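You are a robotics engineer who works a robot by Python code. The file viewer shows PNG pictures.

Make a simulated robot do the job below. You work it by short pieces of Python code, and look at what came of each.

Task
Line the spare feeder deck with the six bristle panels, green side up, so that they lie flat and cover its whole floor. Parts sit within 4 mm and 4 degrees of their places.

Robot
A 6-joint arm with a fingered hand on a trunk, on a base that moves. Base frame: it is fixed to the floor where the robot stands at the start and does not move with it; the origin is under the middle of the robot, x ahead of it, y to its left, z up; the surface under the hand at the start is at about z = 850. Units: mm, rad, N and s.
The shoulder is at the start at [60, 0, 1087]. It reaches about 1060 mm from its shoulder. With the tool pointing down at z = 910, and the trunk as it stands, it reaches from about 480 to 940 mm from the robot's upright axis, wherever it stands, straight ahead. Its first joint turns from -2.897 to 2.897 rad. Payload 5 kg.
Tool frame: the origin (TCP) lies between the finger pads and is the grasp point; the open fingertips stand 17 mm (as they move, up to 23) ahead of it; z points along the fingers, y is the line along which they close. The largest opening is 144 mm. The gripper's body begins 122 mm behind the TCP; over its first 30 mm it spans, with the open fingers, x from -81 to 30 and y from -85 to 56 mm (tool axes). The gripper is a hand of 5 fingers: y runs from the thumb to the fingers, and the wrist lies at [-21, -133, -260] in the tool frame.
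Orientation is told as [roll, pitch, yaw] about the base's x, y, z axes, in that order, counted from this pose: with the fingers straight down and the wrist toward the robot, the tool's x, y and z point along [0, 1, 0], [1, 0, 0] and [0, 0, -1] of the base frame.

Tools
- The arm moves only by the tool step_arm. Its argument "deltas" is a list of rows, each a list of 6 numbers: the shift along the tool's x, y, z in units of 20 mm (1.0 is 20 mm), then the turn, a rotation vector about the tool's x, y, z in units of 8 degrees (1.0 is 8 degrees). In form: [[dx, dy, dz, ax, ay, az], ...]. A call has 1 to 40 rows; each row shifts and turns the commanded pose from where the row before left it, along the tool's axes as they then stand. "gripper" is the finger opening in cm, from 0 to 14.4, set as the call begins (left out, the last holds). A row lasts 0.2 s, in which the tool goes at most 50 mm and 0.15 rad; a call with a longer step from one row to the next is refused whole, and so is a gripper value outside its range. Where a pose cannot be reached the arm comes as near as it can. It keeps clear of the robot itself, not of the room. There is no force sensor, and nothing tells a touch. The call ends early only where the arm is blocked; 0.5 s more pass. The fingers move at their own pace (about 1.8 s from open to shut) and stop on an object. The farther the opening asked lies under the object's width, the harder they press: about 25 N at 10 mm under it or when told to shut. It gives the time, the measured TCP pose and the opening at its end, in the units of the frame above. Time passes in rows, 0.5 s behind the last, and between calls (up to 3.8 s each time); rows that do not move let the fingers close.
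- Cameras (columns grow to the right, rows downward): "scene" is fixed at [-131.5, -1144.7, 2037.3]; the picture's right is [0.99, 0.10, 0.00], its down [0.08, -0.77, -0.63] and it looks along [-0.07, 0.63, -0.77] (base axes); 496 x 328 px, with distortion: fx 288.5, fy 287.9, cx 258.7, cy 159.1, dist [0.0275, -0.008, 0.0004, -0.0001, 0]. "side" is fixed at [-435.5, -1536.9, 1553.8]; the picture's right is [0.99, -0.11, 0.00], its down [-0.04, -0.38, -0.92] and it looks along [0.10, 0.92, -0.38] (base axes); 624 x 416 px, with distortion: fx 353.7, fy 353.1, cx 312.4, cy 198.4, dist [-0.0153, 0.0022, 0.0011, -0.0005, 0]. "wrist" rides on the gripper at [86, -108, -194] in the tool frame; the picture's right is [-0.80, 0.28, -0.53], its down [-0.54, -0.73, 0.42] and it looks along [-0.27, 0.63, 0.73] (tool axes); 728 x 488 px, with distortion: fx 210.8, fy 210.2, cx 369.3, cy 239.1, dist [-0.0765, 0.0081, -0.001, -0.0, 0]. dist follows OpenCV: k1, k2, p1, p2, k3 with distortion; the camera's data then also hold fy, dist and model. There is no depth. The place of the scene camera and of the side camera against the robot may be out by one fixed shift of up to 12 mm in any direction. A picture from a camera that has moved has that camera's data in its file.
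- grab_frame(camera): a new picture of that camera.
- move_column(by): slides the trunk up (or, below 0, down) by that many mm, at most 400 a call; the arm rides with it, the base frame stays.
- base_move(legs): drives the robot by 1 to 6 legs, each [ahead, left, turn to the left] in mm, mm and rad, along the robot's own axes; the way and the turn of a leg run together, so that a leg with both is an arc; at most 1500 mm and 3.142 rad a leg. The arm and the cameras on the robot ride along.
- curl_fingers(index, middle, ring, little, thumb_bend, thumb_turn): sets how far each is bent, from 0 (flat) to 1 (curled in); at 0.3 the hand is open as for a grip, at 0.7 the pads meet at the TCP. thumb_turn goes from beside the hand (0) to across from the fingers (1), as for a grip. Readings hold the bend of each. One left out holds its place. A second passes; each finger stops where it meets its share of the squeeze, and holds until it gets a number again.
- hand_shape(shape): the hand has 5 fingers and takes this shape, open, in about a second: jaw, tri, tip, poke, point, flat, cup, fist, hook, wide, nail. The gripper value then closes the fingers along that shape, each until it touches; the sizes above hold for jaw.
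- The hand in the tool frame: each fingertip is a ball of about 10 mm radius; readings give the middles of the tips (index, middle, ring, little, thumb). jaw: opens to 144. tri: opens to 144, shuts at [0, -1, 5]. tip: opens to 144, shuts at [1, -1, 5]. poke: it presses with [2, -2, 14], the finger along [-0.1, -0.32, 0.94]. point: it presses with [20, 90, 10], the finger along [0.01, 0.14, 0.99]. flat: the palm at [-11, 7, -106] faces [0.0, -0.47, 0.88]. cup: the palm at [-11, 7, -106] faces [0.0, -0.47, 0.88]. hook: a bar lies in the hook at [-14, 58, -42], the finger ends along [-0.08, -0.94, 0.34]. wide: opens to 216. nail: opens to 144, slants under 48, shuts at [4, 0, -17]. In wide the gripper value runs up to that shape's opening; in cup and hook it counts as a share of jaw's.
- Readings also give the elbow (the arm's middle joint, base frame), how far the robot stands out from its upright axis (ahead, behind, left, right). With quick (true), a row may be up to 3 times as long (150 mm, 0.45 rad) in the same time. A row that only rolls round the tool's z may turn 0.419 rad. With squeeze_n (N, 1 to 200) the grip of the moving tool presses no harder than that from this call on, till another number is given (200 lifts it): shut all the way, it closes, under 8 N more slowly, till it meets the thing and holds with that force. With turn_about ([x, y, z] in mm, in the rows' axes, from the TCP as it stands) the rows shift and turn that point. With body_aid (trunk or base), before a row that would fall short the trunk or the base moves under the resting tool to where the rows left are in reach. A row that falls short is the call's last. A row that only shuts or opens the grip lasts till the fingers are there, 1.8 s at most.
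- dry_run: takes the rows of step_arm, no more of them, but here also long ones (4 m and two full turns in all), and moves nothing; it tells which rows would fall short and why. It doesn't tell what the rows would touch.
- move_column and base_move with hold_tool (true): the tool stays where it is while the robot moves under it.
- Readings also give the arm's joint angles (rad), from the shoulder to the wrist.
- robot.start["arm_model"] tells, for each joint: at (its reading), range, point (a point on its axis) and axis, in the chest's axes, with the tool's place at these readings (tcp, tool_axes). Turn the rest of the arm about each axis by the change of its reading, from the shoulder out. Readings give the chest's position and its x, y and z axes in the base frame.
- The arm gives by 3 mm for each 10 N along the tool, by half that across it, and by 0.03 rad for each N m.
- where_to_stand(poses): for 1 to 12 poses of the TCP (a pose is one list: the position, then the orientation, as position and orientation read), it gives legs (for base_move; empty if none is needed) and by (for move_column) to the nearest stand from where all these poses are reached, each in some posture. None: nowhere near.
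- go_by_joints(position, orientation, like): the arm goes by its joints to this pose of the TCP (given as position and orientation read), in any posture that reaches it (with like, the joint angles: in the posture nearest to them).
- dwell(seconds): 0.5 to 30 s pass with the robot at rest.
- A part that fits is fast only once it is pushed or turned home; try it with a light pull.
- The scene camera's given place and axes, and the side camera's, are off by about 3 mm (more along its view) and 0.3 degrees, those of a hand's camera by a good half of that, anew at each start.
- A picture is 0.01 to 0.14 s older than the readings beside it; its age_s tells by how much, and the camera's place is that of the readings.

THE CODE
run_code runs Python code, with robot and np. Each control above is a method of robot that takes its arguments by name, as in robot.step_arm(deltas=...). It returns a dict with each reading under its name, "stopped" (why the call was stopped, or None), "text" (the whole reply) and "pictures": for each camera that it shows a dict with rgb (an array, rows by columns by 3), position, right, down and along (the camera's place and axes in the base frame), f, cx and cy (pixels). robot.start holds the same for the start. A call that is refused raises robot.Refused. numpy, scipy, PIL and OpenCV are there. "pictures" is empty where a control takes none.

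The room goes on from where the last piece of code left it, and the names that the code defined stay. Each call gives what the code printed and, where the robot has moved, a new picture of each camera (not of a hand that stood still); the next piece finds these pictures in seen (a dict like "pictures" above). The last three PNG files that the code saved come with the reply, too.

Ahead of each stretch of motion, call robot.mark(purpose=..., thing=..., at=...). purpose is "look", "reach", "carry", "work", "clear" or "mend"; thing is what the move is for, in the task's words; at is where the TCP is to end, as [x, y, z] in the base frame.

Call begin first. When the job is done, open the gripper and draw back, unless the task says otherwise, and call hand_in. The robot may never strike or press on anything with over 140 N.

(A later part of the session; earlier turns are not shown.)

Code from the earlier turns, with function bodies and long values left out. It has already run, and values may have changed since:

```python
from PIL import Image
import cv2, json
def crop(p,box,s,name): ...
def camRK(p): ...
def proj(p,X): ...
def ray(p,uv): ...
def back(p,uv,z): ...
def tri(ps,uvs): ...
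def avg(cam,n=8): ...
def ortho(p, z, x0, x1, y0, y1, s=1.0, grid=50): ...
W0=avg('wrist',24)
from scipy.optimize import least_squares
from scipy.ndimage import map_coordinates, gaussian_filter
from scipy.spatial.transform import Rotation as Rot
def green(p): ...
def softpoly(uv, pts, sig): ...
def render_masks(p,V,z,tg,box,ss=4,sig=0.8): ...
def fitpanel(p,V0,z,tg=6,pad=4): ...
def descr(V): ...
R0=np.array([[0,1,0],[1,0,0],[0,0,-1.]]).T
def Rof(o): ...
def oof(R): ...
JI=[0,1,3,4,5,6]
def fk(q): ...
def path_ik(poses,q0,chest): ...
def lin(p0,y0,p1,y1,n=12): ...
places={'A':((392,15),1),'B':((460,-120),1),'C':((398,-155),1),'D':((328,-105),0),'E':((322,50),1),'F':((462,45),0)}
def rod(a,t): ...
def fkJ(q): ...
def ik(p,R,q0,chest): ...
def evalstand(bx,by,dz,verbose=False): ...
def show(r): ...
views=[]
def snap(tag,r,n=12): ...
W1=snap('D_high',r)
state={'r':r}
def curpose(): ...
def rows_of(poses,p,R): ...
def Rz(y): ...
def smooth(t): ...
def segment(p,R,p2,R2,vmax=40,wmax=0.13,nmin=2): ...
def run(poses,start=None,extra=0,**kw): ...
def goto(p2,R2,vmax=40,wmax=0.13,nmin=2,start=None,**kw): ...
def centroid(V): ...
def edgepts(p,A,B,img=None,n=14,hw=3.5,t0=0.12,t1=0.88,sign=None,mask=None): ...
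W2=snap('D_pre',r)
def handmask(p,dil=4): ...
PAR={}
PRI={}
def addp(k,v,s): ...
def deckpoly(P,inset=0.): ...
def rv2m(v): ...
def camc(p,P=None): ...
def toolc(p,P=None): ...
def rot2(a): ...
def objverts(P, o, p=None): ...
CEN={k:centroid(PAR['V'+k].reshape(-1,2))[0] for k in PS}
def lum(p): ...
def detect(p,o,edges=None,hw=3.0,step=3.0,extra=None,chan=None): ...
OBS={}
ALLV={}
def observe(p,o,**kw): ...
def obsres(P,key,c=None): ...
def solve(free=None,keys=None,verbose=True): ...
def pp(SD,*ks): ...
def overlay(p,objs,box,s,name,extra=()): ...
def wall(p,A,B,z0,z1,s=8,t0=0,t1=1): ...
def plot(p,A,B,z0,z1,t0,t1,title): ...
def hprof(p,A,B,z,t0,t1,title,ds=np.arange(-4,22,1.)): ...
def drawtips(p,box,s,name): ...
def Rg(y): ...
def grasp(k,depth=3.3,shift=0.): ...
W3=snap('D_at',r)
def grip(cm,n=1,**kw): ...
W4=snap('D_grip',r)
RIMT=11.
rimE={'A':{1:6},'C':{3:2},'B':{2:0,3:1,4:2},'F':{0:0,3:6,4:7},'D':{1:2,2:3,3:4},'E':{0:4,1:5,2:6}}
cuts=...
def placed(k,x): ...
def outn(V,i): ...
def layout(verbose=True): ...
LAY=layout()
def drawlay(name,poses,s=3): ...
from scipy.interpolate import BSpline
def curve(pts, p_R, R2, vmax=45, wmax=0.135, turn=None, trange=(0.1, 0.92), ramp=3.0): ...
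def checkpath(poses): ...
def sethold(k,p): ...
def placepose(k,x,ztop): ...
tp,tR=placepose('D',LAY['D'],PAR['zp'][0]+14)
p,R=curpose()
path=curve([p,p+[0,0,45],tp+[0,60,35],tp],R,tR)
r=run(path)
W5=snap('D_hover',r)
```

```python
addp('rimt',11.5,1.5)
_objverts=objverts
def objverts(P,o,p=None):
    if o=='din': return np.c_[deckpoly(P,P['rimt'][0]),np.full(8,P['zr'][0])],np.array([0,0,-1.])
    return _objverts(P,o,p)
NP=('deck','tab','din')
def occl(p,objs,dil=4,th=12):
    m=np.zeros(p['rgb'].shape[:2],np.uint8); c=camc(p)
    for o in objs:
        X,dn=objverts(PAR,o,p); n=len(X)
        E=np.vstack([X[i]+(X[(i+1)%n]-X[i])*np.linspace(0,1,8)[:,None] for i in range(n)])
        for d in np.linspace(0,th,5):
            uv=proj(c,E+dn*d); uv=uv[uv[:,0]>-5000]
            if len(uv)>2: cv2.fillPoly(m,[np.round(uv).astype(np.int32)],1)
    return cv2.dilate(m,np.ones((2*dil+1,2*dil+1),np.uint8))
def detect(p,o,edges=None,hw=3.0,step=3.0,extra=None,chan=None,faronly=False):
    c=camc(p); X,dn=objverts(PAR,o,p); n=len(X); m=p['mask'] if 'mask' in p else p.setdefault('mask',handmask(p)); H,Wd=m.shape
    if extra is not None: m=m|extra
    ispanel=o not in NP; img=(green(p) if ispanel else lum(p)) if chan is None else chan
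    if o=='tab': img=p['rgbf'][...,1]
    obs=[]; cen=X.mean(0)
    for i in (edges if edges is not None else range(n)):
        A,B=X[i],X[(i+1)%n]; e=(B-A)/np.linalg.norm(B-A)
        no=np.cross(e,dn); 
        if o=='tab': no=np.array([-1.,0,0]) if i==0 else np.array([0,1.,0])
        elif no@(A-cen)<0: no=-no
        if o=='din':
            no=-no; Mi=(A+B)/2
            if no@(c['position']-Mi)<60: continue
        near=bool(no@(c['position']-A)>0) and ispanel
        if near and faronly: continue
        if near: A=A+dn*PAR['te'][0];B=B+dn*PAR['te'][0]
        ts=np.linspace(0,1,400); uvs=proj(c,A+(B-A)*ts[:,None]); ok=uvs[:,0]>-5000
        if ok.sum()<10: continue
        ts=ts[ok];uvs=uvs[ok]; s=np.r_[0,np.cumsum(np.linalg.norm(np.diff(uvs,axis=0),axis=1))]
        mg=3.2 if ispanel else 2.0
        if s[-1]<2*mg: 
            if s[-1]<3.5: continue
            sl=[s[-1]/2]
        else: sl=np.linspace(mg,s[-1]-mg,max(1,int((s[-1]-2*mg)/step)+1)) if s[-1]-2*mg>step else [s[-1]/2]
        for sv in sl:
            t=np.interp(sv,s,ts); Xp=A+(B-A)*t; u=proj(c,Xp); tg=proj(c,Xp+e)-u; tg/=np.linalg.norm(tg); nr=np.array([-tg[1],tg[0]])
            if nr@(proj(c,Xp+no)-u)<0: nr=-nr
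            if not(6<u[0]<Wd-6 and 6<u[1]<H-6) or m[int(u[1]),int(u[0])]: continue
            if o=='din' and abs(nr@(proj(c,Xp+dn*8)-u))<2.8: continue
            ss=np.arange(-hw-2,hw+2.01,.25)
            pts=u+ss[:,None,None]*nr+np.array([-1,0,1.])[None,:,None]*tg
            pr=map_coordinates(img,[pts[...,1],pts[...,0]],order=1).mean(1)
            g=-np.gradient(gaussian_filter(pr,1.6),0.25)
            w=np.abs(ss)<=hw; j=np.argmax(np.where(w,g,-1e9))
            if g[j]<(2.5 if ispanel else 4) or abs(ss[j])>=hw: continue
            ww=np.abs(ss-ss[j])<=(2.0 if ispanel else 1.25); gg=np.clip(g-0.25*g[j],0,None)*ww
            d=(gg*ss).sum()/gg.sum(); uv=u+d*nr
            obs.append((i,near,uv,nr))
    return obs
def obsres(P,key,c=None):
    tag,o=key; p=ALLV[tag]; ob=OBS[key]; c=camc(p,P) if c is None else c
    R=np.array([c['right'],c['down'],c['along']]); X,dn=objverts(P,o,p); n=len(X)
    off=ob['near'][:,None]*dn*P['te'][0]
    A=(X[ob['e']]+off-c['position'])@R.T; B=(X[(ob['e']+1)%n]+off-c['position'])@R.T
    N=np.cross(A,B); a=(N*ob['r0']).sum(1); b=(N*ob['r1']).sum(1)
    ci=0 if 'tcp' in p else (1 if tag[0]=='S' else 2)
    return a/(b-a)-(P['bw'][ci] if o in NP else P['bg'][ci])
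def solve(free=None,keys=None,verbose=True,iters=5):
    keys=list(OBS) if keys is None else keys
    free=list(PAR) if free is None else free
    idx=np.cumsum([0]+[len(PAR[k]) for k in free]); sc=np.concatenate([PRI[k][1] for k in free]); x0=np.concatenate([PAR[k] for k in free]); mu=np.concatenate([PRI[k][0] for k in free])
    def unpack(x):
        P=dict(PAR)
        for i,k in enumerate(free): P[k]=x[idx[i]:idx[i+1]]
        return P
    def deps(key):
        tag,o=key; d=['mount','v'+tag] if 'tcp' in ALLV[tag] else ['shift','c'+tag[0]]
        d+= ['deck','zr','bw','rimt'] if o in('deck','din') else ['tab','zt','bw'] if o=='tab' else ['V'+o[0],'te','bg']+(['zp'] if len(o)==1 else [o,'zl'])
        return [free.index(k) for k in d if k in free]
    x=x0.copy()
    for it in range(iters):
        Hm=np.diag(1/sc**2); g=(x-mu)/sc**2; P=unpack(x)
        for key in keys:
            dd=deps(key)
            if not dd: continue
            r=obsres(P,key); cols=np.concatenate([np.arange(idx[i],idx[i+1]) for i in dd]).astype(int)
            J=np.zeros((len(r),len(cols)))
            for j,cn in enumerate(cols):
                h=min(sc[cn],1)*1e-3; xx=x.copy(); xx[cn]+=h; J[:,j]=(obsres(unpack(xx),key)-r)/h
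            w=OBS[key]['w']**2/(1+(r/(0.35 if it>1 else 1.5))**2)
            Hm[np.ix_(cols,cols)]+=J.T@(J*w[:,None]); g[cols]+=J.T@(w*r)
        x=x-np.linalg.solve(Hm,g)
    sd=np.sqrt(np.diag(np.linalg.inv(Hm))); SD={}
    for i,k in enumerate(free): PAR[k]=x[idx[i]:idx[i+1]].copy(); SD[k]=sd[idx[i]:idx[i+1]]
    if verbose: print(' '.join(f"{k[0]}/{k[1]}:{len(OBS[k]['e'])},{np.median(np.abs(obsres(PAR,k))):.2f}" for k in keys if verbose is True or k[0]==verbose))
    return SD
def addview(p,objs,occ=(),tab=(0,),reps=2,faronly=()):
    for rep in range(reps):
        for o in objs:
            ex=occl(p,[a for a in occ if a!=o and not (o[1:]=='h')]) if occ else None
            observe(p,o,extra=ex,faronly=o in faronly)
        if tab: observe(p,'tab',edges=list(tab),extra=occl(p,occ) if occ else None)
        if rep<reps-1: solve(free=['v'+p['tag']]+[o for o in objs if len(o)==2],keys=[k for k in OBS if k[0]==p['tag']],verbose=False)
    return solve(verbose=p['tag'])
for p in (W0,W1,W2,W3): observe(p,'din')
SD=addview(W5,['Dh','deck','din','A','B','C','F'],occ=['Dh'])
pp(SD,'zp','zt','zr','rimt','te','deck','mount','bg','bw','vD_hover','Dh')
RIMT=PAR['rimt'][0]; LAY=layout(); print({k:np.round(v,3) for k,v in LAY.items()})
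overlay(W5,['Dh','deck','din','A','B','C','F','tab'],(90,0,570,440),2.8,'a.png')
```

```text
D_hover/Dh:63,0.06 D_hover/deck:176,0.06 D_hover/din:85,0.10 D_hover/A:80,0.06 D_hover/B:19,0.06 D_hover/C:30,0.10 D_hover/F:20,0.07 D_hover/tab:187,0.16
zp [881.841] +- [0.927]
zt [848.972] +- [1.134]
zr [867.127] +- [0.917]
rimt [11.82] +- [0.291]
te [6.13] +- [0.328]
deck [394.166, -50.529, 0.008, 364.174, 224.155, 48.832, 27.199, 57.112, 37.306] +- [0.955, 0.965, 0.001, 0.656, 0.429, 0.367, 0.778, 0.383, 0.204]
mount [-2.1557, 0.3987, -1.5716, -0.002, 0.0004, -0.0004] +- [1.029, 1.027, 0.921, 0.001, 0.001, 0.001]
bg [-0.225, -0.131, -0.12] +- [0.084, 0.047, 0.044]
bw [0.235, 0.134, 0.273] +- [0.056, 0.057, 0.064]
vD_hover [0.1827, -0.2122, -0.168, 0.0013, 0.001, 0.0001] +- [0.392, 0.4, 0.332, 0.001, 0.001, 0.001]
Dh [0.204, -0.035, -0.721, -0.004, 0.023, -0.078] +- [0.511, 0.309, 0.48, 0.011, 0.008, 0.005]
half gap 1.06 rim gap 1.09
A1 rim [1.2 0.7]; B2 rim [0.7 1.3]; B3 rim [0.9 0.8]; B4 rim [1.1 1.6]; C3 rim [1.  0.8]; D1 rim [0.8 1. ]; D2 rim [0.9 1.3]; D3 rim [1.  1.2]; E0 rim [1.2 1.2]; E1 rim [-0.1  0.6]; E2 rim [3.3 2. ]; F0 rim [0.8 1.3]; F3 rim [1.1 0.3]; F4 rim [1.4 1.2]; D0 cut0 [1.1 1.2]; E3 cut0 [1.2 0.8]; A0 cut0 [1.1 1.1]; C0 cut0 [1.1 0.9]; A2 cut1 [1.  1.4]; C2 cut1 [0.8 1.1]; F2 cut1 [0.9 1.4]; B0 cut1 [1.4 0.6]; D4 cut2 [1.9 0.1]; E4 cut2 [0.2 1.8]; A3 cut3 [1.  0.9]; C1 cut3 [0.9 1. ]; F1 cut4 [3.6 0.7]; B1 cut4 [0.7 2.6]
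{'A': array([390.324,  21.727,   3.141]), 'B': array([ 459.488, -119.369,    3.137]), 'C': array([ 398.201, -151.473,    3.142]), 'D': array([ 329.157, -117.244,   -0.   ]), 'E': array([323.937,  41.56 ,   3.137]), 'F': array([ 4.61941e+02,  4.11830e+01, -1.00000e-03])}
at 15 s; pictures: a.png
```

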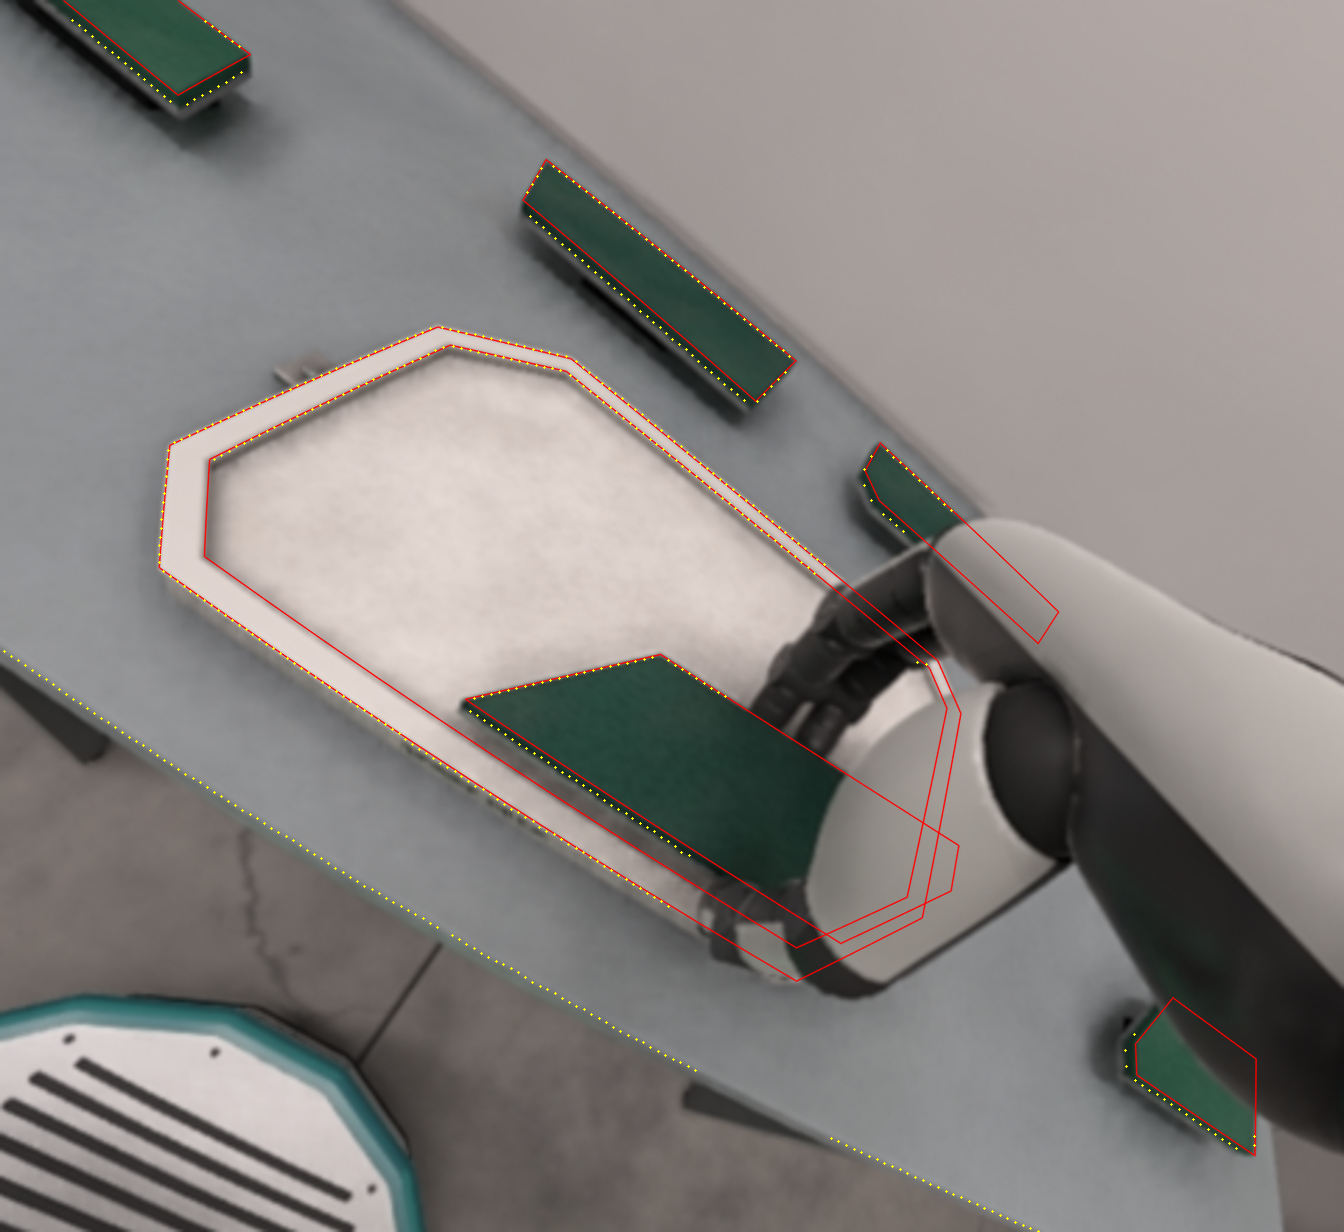

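```python
PRI['zl']=(np.array([871.]),np.array([1.5])); PAR['zl'][0]=871
sethold('D',W3); SD=solve(verbose=False); pp(SD,'zp','zr','deck','mount','Dh'); RIMT=PAR['rimt'][0]; LAY=layout(False)
def tipbottom(t,R,r): 
    T=np.array(r['fingertips'])[[0,1,4]]; return (t+T@R.T)-[0,0,10]
def heldstate(k,p):
    X,dn=objverts(PAR,k+'h',p); t,R=toolc(p); h=PAR[k+'h']; B=R@R0.T; Rb=B@Rot.from_euler('zyx',[h[5],h[4],h[3]]).as_matrix()
    c=t+B@h[:3]; yaw=np.arctan2(Rb[1,0],Rb[0,0]); d=np.r_[c[:2],yaw]-LAY[k]; d[2]=(d[2]+np.pi)%(2*np.pi)-np.pi
    print(k,'off nominal',np.round(d,3),'top z',np.round(X[:,2],1),'tip bottoms',np.round(tipbottom(t,R,p['r'])[:,2],1)); return X
def gaps(k,V,others={}):
    Di=deckpoly(PAR,RIMT); s=[]
    for i,d in rimE[k].items():
        n=outn(Di,d); s.append(f"rim{d} {np.round([n@(Di[d]-v) for v in (V[i],V[(i+1)%len(V)])],1)}")
    for c in cuts:
        for a,i in c:
            if a!=k: continue
            for b,j in c:
                if b in others and b!=k and outn(V,i)@outn(others[b],j)<0:
                    W=others[b]; n=outn(W,j); e=W[(j+1)%len(W)]-W[j]; L=np.linalg.norm(e); e/=L
                    P1,P2=V[i],V[(i+1)%len(V)]; t1,t2=(P1-W[j])@e,(P2-W[j])@e; lo,hi=max(0,min(t1,t2)),min(L,max(t1,t2))
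                    if hi>lo: s.append(f"{b} {np.round([n@(P1+(P2-P1)*(t-t1)/(t2-t1)-W[j]) for t in (lo,hi)],1)}")
    print(k,'gaps:',' | '.join(s))
X=heldstate('D',W5); gaps('D',X[:,:2])
def lower(k,p,bias,zball,vmax=8,**kw):
    tp,tR=placepose(k,LAY[k]+bias,880.); tp[2]+=zball-tipbottom(tp,tR,p['r'])[:,2].min()
    return goto(tp,tR,start=toolc(p),vmax=vmax,**kw)
r=lower('D',W5,np.array([1.0,0.7,0]),PAR['zr'][0]+1.0)
W6=snap('D_low',r)
SD=addview(W6,['Dh','deck','din','A','B','C','F'],occ=['Dh'])
pp(SD,'zp','zr','deck','mount','vD_low','Dh'); LAY=layout(False)
X=heldstate('D',W6); gaps('D',X[:,:2])
overlay(W6,['Dh','deck','din'],(130,100,450,380),4,'a.png')
```

```text
zp [882.674] +- [0.928]
zr [867.95] +- [0.918]
deck [394.18, -50.539, 0.008, 364.175, 224.158, 48.83, 27.206, 57.116, 37.304] +- [0.955, 0.965, 0.001, 0.656, 0.429, 0.367, 0.778, 0.383, 0.204]
mount [-2.179, 0.411, -2.3767, -0.0021, 0.0003, -0.0004] +- [1.029, 1.027, 0.922, 0.001, 0.001, 0.001]
Dh [-0.108, -0.103, 0.784, -0.005, 0.026, -0.078] +- [0.511, 0.309, 0.481, 0.011, 0.008, 0.005]
D off nominal [-0.703 -3.884 -0.   ] top z [894.1 895.  895.1 895.1 894.2] tip bottoms [879.  879.6 878.7]
D gaps: rim2 [-3.1 -2.9] | rim3 [-2.4 -1.9] | rim4 [0.3 0.6]
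{'stopped': None, 'clock': 15.6, 'position': [331.0, -114.6, 885.5], 'orientation': [0.006, -0.027, 0.08], 'finger_gap': 62.8, 'joint angles': [0.471, -0.182, 0.0, 2.382, 0.661, 0.553, -1.328], 'robot x, y, heading': [-159.9, -0.8, 0.001], 'chest position': [-160.2, -0.2, 997.0]}
tips [[11.5, 41.8, 5.7], [-12.8, 41.2, 5.1], [-35.9, -6.1, -92.3], [-52.8, -7.4, -99.5], [-0.4, -44.1, 4.3]]
miss [0.7 1.8 1.1] [ 0.0015 -0.0006  0.0018]
D_low/Dh:64,0.40 D_low/deck:175,0.05 D_low/din:81,0.14 D_low/A:81,0.07 D_low/B:19,0.04 D_low/C:30,0.06 D_low/F:19,0.04 D_low/tab:189,0.15
zp [882.984] +- [0.972]
zr [868.301] +- [0.961]
deck [393.926, -50.476, 0.006, 363.874, 224.041, 48.883, 27.185, 57.066, 37.317] +- [0.949, 0.961, 0.001, 0.604, 0.37, 0.272, 0.769, 0.373, 0.168]
mount [-2.3989, 1.1023, -2.6964, -0.0018, 0.0005, 0.0008] +- [1.01, 1.004, 0.965, 0.001, 0.001, 0.001]
vD_low [0.9643, -0.5958, 0.3679, -0.0003, 0.0, 0.0007] +- [0.299, 0.31, 0.27, 0.001, 0.001, 0.001]
Dh [-1.189, -0.061, 0.73, -0.004, 0.021, -0.068] +- [0.564, 0.346, 0.483, 0.011, 0.009, 0.006]
D off nominal [2.268 1.616 0.013] top z [886.9 886.6 886.5 886.3 886.6] tip bottoms [871.4 871.8 870.4]
D gaps: rim2 [2.8 2.9] | rim3 [4.8 4.1] | rim4 [4.  2.2]
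at 16 s; pictures: scene, wrist, side, a.png
```

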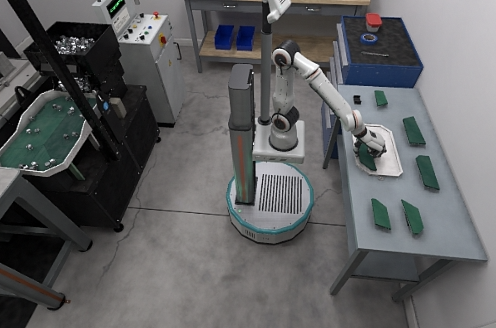

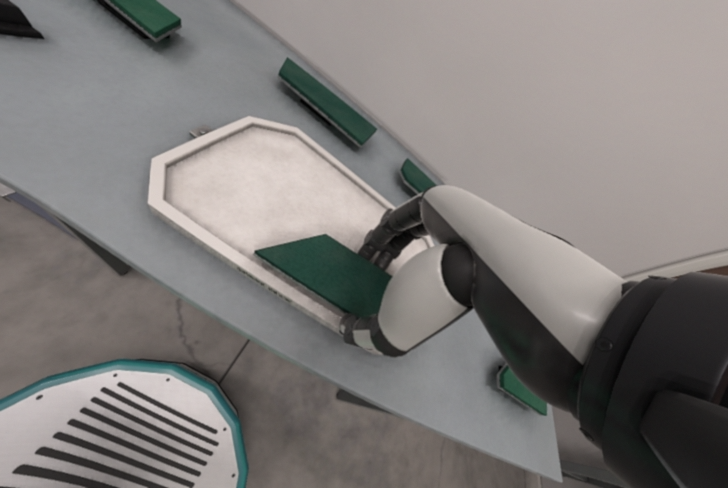

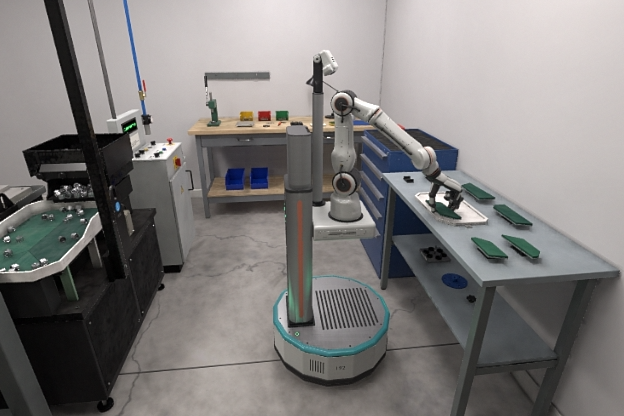

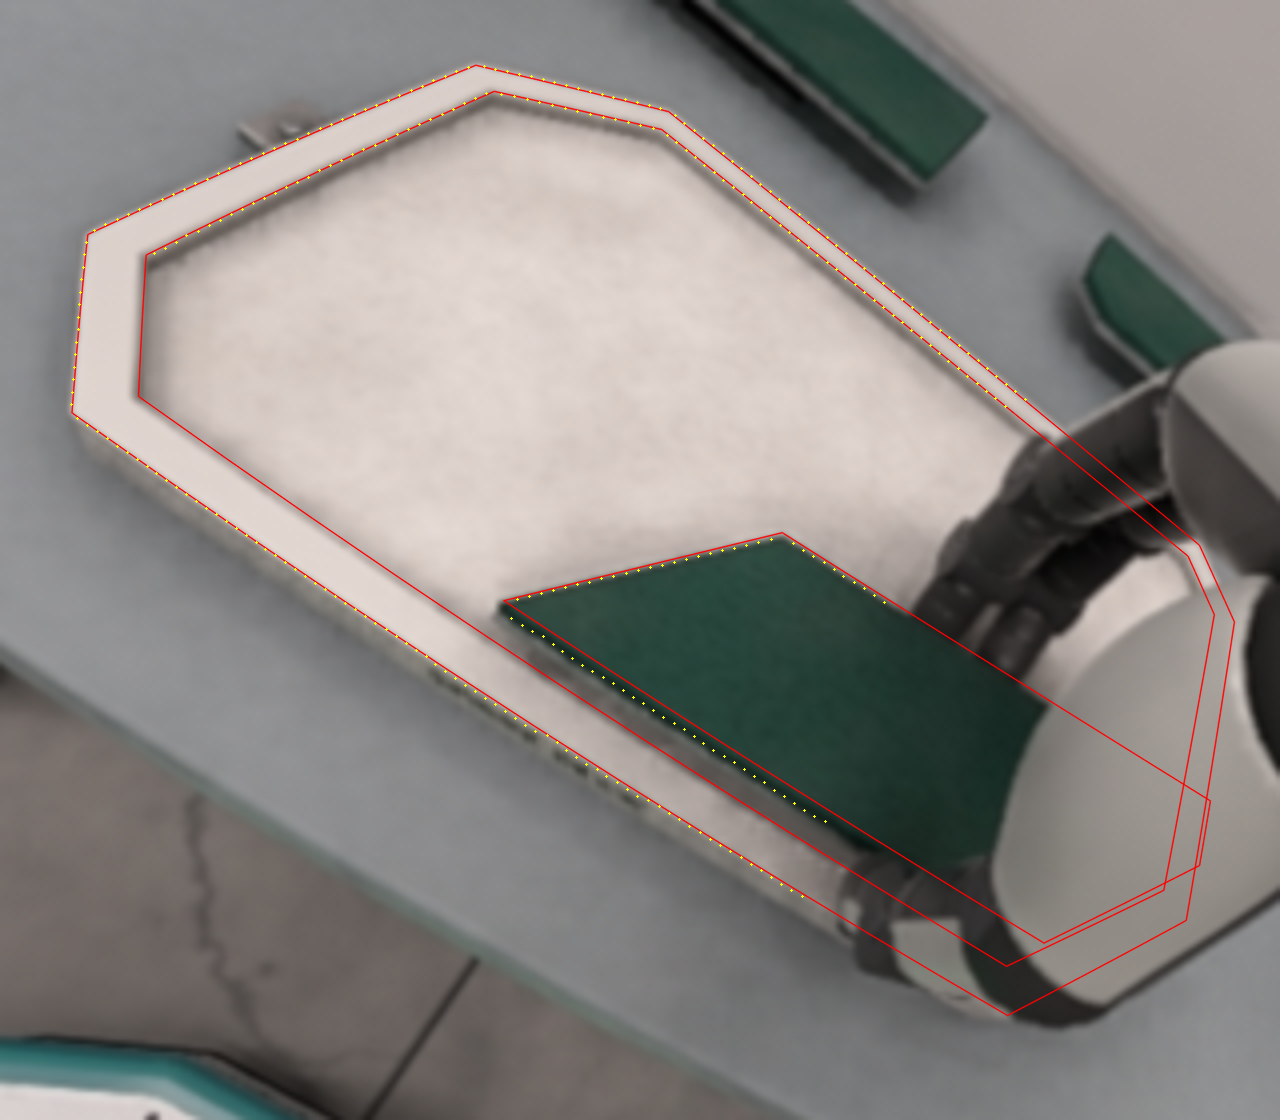

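```python
def ballfit(p,i):
    X=p['tcp']+p['R']@np.array(p['r']['fingertips'][i]); u0=proj(p,X); d=np.linalg.norm(X-p['position']); L=lum(p); pts=[]
    for a in np.radians(np.arange(30,200,8) if i==0 else np.arange(10,170,8)):
        n=np.array([np.cos(a),np.sin(a)]); s=np.arange(4,12,.2); q=u0+s[:,None]*n; pr=map_coordinates(L,[q[:,1],q[:,0]],order=1); g=np.gradient(gaussian_filter(pr,2),.2)
        j=g.argmax()
        if g[j]>12 and 0<j<len(s)-1: pts.append(q[j])
    pts=np.array(pts); f=least_squares(lambda x:np.linalg.norm(pts-x[:2],axis=1)-x[2],np.r_[u0,8],loss='soft_l1',f_scale=.2)
    return X,u0,f.x,len(pts),10/d*p['f']
for p in (W1,W2,W3):
    for i in (0,1):
        X,u0,x,n,rr=ballfit(p,i); t,R=toolc(p); print(p['tag'],i,'meas-nominal',np.round(x[:2]-u0,2),'r',x[2].round(2),rr.round(2),n,'fit-nominal',np.round(proj(camc(p),t+R@np.array(p['r']['fingertips'][i]))-u0,2))
drawtips(W3,(310,180,440,380),6,'a.png')
a=W5['rgbf'][200:380,240:440];b=W6['rgbf'][200:380,240:440]
crop(np.hstack([np.clip(128+(b-a)*3,0,255),255*(b/255)**.6]).astype(np.uint8),(0,0,400,180),4,'b.png')
```

```text
D_high 0 meas-nominal [-0.54  1.26] r 7.08 7.37 21 fit-nominal [-2.92  0.73]
D_high 1 meas-nominal [-0.85  0.06] r 7.78 7.16 20 fit-nominal [-2.87  0.68]
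D_pre 0 meas-nominal [-1.22  2.42] r 7.12 7.74 19 fit-nominal [-3.03  0.72]
D_pre 1 meas-nominal [-0.98  1.26] r 7.08 7.53 17 fit-nominal [-2.98  0.66]
D_at 0 meas-nominal [0.01 1.48] r 7.33 7.73 14 fit-nominal [-3.02  0.73]
D_at 1 meas-nominal [ 0.19 -0.42] r 7.87 7.52 19 fit-nominal [-2.97  0.68]
at 16 s; pictures: a.png, b.png
```

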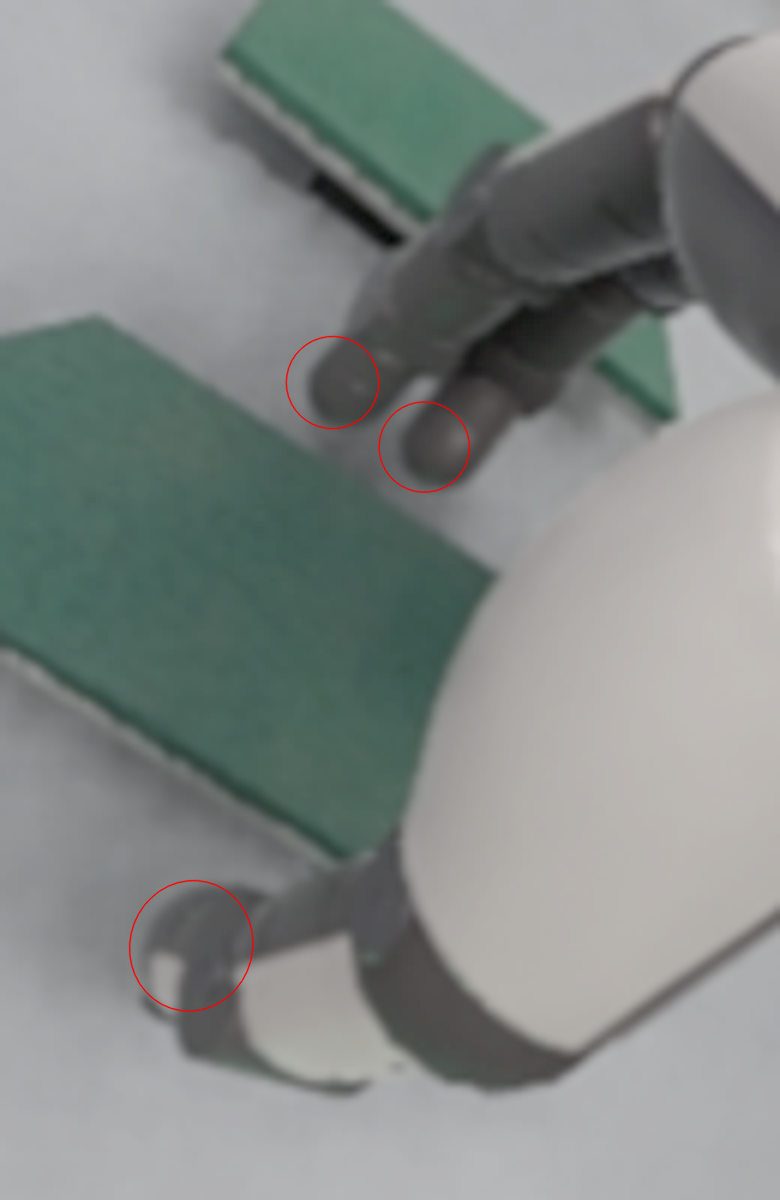

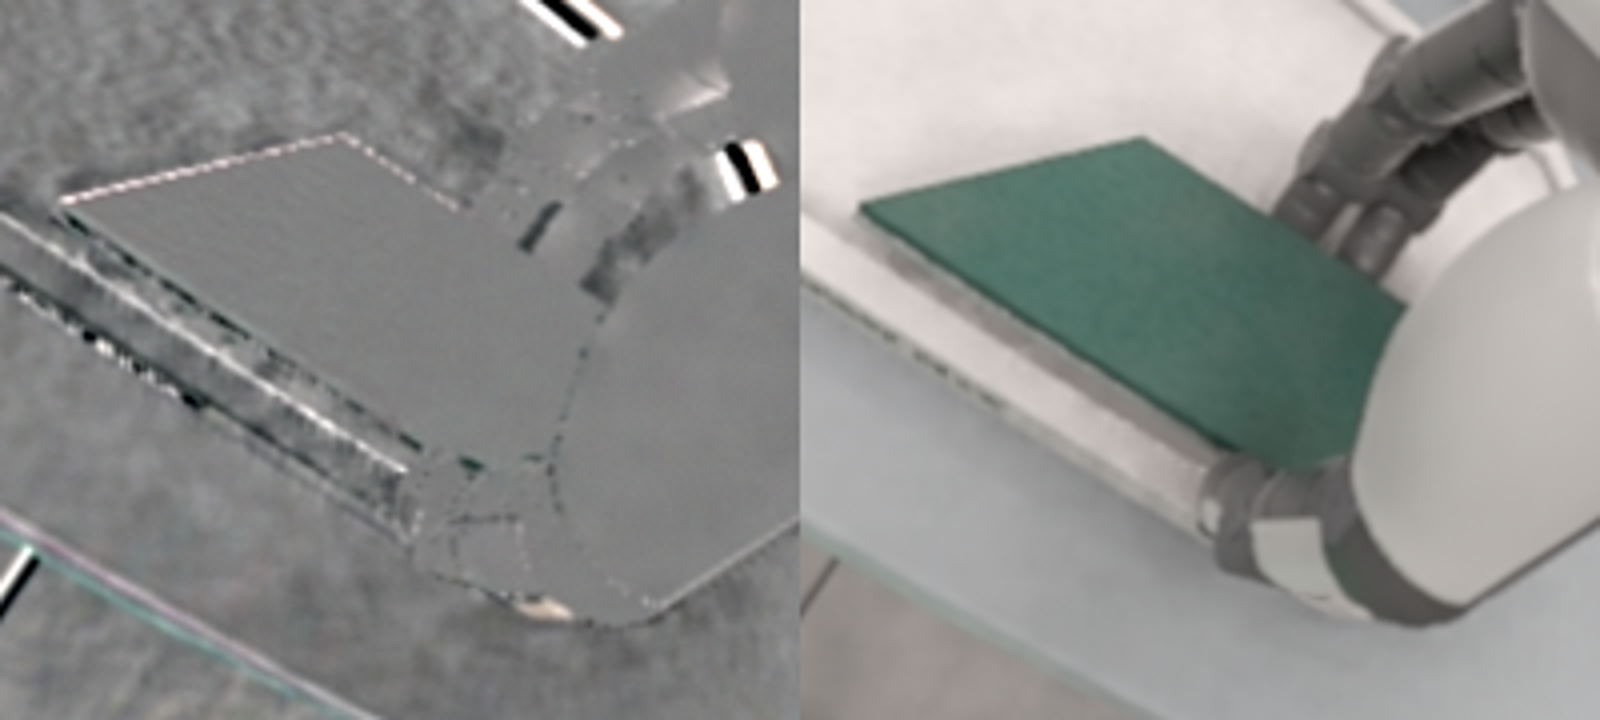

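```python
Rc0=camRK(W0)[0]@W0['R']
for p in views:
    Rc=camRK(p)[0]@p['R']
    s=''
    if 'r' in p:
        a,b=fk(np.array(p['r']['joint angles'])); Rch=np.array(p['r']['chest axes']).T; a=Rch@a+p['r']['chest position']; b=Rch@b
        s=f"fk-tcp {np.round(a-p['tcp'],1)} {np.round(Rot.from_matrix(b@p['R'].T).as_rotvec(),4)}"
    print(p['tag'],np.round(p['R'].T@(p['position']-p['tcp']),2),np.round(Rot.from_matrix(Rc.T@Rc0).as_rotvec(),4),s)
f=robot.grab_frame(camera='wrist'); print({k:v for k,v in f.items() if k!='pictures'}); print({k:v for k,v in f['pictures']['wrist'].items() if k!='rgb'})
print({k:v for k,v in state['r']['pictures']['wrist'].items() if k!='rgb'}); print({k:v for k,v in seen['wrist'].items() if k!='rgb'})
print({k:v for k,v in W6.items() if k in('position','right','down','along')})
```

```text
start [  85.62 -109.01 -195.35] [0. 0. 0.] 
D_high [  86.53 -108.91 -195.24] [0.0015 0.0026 0.001 ] fk-tcp [ 0.3 -2.3 -0.4] [ 0.002   0.0004 -0.0011]
D_pre [  86.63 -109.87 -194.77] [ 0.0001 -0.0022 -0.0018] fk-tcp [ 0.4 -1.2  1.4] [-0.0021 -0.0004  0.0011]
D_at [  86.26 -108.99 -196.25] [-0.0004  0.0005  0.0018] fk-tcp [ 0.6 -1.7  0.5] [ 0.0026  0.0001 -0.0011]
D_grip [  86.26 -108.99 -196.25] [-0.0005  0.0006  0.0022] fk-tcp [ 0.7 -1.5  0.6] [ 0.0038  0.0002 -0.0027]
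D_hover [  86.21 -108.03 -194.98] [ 0.0005 -0.0015 -0.0019] fk-tcp [ 1.1 -0.6 -0.4] [0.0015 0.0006 0.0023]
D_low [  85.95 -109.96 -194.93] [ 0.0012 -0.0001  0.0005] fk-tcp [ 0.5 -2.5  0.5] [ 0.0004 -0.0016 -0.0008]
{'stopped': None, 'text': 'taken', 'taken': ''}
{'position': array([ 209.4,  -39.3, 1077.9]), 'right': array([ 0.3326, -0.7759,  0.5361]), 'down': array([-0.6692, -0.5947, -0.4455]), 'along': array([ 0.6645, -0.2105, -0.7171]), 'f': 210.8, 'cx': 369.3, 'cy': 239.1, 'fy': 210.2, 'dist': array([-0.0765,  0.0081, -0.001 , -0.    ,  0.    ]), 'model': 'radial', 'age_s': 0.029}
Traceback (most recent call last):
  File "code21", line 11, in <module>
    print({k:v for k,v in state['r']['pictures']['wrist'].items() if k!='rgb'}); print({k:v for k,v in seen['wrist'].items() if k!='rgb'})
                          ~~~~~~~~~~~~~~~~~~~~~~^^^^^^^^^
KeyError: 'wrist'
at 16 s; pictures: none, as the robot has not moved
```

```python
uv_=[W0,W1,W2,W3,W5,W6]
CM=np.mean([p['R'].T@(p['position']-p['tcp']) for p in uv_],0); CR=Rot.from_matrix([(camRK(p)[0]@p['R']).T for p in uv_]).mean().as_matrix().T
def fuse(p):
    if 'raw' in p: return
    p['raw']={k:p[k].copy() for k in('tcp','R','position','right','down','along')}
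    R2=camRK(p)[0].T@CR; R=Rot.from_matrix([p['R'],R2]).mean().as_matrix()
    t=0.55*p['tcp']+0.45*(p['position']-R@CM)
    p['tcp']=t;p['R']=R;p['position']=t+R@CM;p['right'],p['down'],p['along']=CR@R.T
    if 'v'+p['tag'] in PAR: addp('v'+p['tag'],np.zeros(6),[.33]*3+[.001]*3)
TIPOBS=[]
for p in (W1,W2):
    for i in (0,1): TIPOBS.append((p,np.array(p['r']['fingertips'][i]),ballfit(p,i)[2][:2]))
for p in views: fuse(p)
def snap(tag,r,n=12):
    p=avg('wrist',n); p['tag']=tag; p['tcp']=np.array(r['position']); p['R']=Rof(r['orientation']); p['r']={k:v for k,v in r.items() if k not in('pictures',)}; fuse(p); addp('v'+tag,np.zeros(6),[.33]*3+[.001]*3); views.append(p); return p
def tipres(P):
    out=[]
    for p,T,uv in TIPOBS:
        t,R=toolc(p,P); out+=list((proj(camc(p,P),t+R@T)-uv)/0.9)
    return np.array(out)
def extrares(P):
    out=[tipres(P)]
    for k,(p,sg) in HOLD.items():
        t,R=toolc(p,P); B=R@R0.T; d=B.T@(np.r_[CEN[k[0]],P['zp'][0]]-t); e=Rot.from_matrix(B.T).as_euler('zyx')
        out.append((P[k]-np.r_[d,e[2],e[1],e[0]])/sg)
    return np.concatenate(out)
HOLD={}
def sethold(k,p,name=None):
    name=name or k+'h'
    t,R=toolc(p); B=R@R0.T; d=B.T@(np.r_[CEN[k],PAR['zp'][0]]-t); e=Rot.from_matrix(B.T).as_euler('zyx')
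    addp(name,[*d,e[2],e[1],e[0]],[5,5,5,.1,.1,.1]); HOLD[name]=(p,np.array([1.0,0.5,0.4,.008,.008,.015]))
def solve(free=None,keys=None,verbose=True,iters=4):
    keys=list(OBS) if keys is None else keys
    free=list(PAR) if free is None else free
    idx=np.cumsum([0]+[len(PAR[k]) for k in free]); sc=np.concatenate([PRI[k][1] for k in free]); x0=np.concatenate([PAR[k] for k in free]); mu=np.concatenate([PRI[k][0] for k in free])
    def unpack(x):
        P=dict(PAR)
        for i,k in enumerate(free): P[k]=x[idx[i]:idx[i+1]]
        return P
    def deps(key):
        if key=='X': d=['mount','zp']+list(HOLD)+list({'v'+p['tag'] for p,s in HOLD.values()})
        else:
            tag,o=key; d=['mount','v'+tag] if 'tcp' in ALLV[tag] else ['shift','c'+tag[0]]
            d+= ['deck','zr','bw','rimt'] if o in('deck','din') else ['tab','zt','bw'] if o=='tab' else ['V'+o[0],'te','bg']+(['zp'] if len(o)==1 else [o,'zl'])
        return [free.index(k) for k in d if k in free]
    x=x0.copy()
    for it in range(iters):
        Hm=np.diag(1/sc**2); g=(x-mu)/sc**2; P=unpack(x)
        for key in keys+['X']:
            dd=deps(key)
            if not dd: continue
            fn=extrares if key=='X' else (lambda P:obsres(P,key))
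            r=fn(P); cols=np.concatenate([np.arange(idx[i],idx[i+1]) for i in dd]).astype(int)
            J=np.zeros((len(r),len(cols))); j=0
            for i in dd:
                for a in range(len(P[free[i]])):
                    h=min(sc[idx[i]+a],1)*1e-3; Q=dict(P); v=P[free[i]].copy(); v[a]+=h; Q[free[i]]=v; J[:,j]=(fn(Q)-r)/h; j+=1
            w=np.ones(len(r)) if key=='X' else OBS[key]['w']**2/(1+(r/(0.35 if it>1 else 1.5))**2)
            Hm[np.ix_(cols,cols)]+=J.T@(J*w[:,None]); g[cols]+=J.T@(w*r)
        x=x-np.linalg.solve(Hm,g)
    sd=np.sqrt(np.diag(np.linalg.inv(Hm))); SD={}
    for i,k in enumerate(free): PAR[k]=x[idx[i]:idx[i+1]].copy(); SD[k]=sd[idx[i]:idx[i+1]]
    if verbose: print(' '.join(f"{k[0]}/{k[1]}:{len(OBS[k]['e'])},{np.median(np.abs(obsres(PAR,k))):.2f}" for k in keys if verbose is True or k[0]==verbose))
    return SD
sethold('D',W3); SD=solve(iters=6)
pp(SD,'zp','zt','zr','rimt','te','deck','mount','bg','bw','Dh',*['v'+p['tag'] for p in uv_]); print(np.round(tipres(PAR),1))
RIMT=PAR['rimt'][0]; LAY=layout()
X=heldstate('D',W6); gaps('D',X[:,:2])
```

```text
S0/A:21,0.04 S0/B:25,0.05 S0/C:9,0.04 S0/D:13,0.10 S0/E:22,0.05 S0/F:21,0.07 S0/deck:50,0.10 D0/A:19,0.07 D0/B:23,0.07 D0/C:7,0.04 D0/D:13,0.12 D0/E:24,0.06 D0/F:22,0.09 D0/deck:40,0.08 S0/tab:51,0.17 start/C:49,0.09 start/D:70,0.09 start/F:19,0.05 start/deck:73,0.09 start/tab:190,0.11 D_high/C:57,0.07 D_high/D:78,0.09 D_high/F:20,0.04 D_high/deck:60,0.06 D_high/tab:213,0.08 D_pre/C:29,0.04 D_pre/D:73,0.08 D_pre/deck:69,0.06 D_pre/tab:208,0.15 D_at/D:73,0.10 D_at/C:35,0.10 D_at/deck:72,0.06 D_at/tab:220,0.13 D_high/din:16,0.08 D_pre/din:13,0.16 D_at/din:11,0.31 D_hover/Dh:63,0.15 D_hover/deck:176,0.05 D_hover/din:85,0.09 D_hover/A:80,0.08 D_hover/B:19,0.06 D_hover/C:30,0.07 D_hover/F:20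,0.05 D_hover/tab:187,0.16 D_low/Dh:64,0.16 D_low/deck:175,0.06 D_low/din:81,0.14 D_low/A:81,0.06 D_low/B:19,0.04 D_low/C:30,0.06 D_low/F:19,0.03 D_low/tab:189,0.14
zp [880.21] +- [0.912]
zt [847.868] +- [1.098]
zr [865.657] +- [0.899]
rimt [11.885] +- [0.233]
te [6.208] +- [0.306]
deck [394.164, -48.636, 0.006, 363.969, 224.06, 48.92, 27.026, 57.061, 37.319] +- [0.776, 0.612, 0.001, 0.569, 0.348, 0.27, 0.764, 0.368, 0.166]
mount [-0.4556, 1.6529, 0.0065, -0.0014, 0.0003, 0.0014] +- [0.615, 0.789, 0.917, 0.001, 0.001, 0.001]
bg [-0.234, -0.135, -0.127] +- [0.082, 0.047, 0.043]
bw [0.217, 0.142, 0.289] +- [0.05, 0.055, 0.063]
Dh [-1.193, -0.112, -1.891, -0.002, 0.026, -0.078] +- [0.34, 0.264, 0.976, 0.007, 0.006, 0.004]
vstart [-0.2809, 0.4203, -0.1976, 0.0014, 0.0005, -0.0004] +- [0.247, 0.211, 0.25, 0.001, 0.001, 0.0]
vD_high [0.0316, -0.3685, -0.0876, 0.0012, -0.0005, 0.0002] +- [0.211, 0.192, 0.22, 0.001, 0.001, 0.0]
vD_pre [-0.0259, 0.3279, 0.9608, -0.0026, -0.0004, 0.0002] +- [0.196, 0.19, 0.205, 0.001, 0.001, 0.001]
vD_at [0.0474, -0.1851, -0.557, 0.0002, -0.0004, -0.001] +- [0.208, 0.188, 0.191, 0.001, 0.001, 0.001]
vD_hover [0.0075, 0.2922, -0.2597, 0.0004, 0.0006, 0.0005] +- [0.23, 0.238, 0.215, 0.001, 0.001, 0.001]
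vD_low [0.24, -0.6984, 0.1598, -0.0006, -0.0, 0.0002] +- [0.228, 0.236, 0.212, 0.001, 0.001, 0.001]
[-1.  -0.7 -0.6  0.7 -0.1 -1.5 -0.2 -0.2]
half gap 1.07 rim gap 1.03
A1 rim [1.1 0.7]; B2 rim [0.7 1.3]; B3 rim [0.8 0.7]; B4 rim [1.1 1.4]; C3 rim [1.  0.7]; D1 rim [0.4 1.1]; D2 rim [1.1 1.1]; D3 rim [0.9 1.2]; E0 rim [1.1 1.1]; E1 rim [-0.6  0.9]; E2 rim [3.7 1.5]; F0 rim [0.8 1.1]; F3 rim [ 0.4 -0.1]; F4 rim [1.3 1.2]; D0 cut0 [1.1 1.2]; E3 cut0 [1.2 0.8]; A0 cut0 [1.1 1.1]; C0 cut0 [1.2 0.9]; A2 cut1 [1.  1.4]; C2 cut1 [0.8 1.1]; F2 cut1 [0.9 1.4]; B0 cut1 [1.4 0.5]; D4 cut2 [1.9 0.2]; E4 cut2 [0.3 1.8]; A3 cut3 [1.  0.8]; C1 cut3 [0.8 1. ]; F1 cut4 [3.5 0.5]; B1 cut4 [0.6 2.6]
D off nominal [1.516 1.322 0.002] top z [883.8 883.3 883.2 883.4 883.9] tip bottoms [871.  871.4 870. ]
D gaps: rim2 [1.8 2.4] | rim3 [3.3 3.2] | rim4 [2.6 2.5]
at 16 s; pictures: none, as the robot has not moved
```

```python
def rel(d,n=1,**kw):
    p,R=curpose(); d=np.array(d,float)
    return run([(p+d*smooth(t),R) for t in np.arange(1,n+1)/n],**kw)
r=rel([-0.3,-0.3,-3.0])
r=grip(10.0)
W7=snap('D_rel',r)
def setlaid(k,x,name=None): addp(name or k+'l',[*x,0,0,0],[3,3,.04,.15,.002,.002])
PRI['zl']=(np.array([PAR['zr'][0]+4]),np.array([1.5])); PAR['zl'][0]=PAR['zr'][0]+4
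setlaid('D',LAY['D']+[1.2,1,0])
overlay(W7,['Dl','deck','din'],(130,100,450,380),4,'a.png')
```

```text
{'stopped': None, 'clock': 16.0, 'position': [330.8, -115.0, 885.2], 'orientation': [0.008, -0.026, 0.078], 'finger_gap': 62.8, 'joint angles': [0.471, -0.178, 0.0, 2.381, 0.66, 0.553, -1.326], 'robot x, y, heading': [-159.9, -0.8, 0.001], 'chest position': [-160.4, -0.1, 997.2]}
tips [[11.5, 41.8, 5.7], [-12.8, 41.2, 5.1], [-35.9, -6.1, -92.3], [-52.8, -7.4, -99.5], [0.3, -42.3, 4.3]]
miss [ 0.1 -0.1  2.7] [ 0.0019  0.0012 -0.0019]
{'stopped': None, 'clock': 17.7, 'position': [330.5, -114.9, 881.9], 'orientation': [0.006, -0.03, 0.078], 'finger_gap': 100.0, 'joint angles': [0.473, -0.178, 0.0, 2.389, 0.684, 0.545, -1.349], 'robot x, y, heading': [-160.0, -0.8, 0.001], 'chest position': [-160.2, -0.2, 997.0]}
tips [[11.6, 60.4, 5.4], [-11.7, 59.5, 5.8], [-36.4, -9.3, -78.4], [-51.1, -11.2, -88.6], [0.2, -62.4, 4.8]]
at 18 s; pictures: scene, wrist, side, a.png
```

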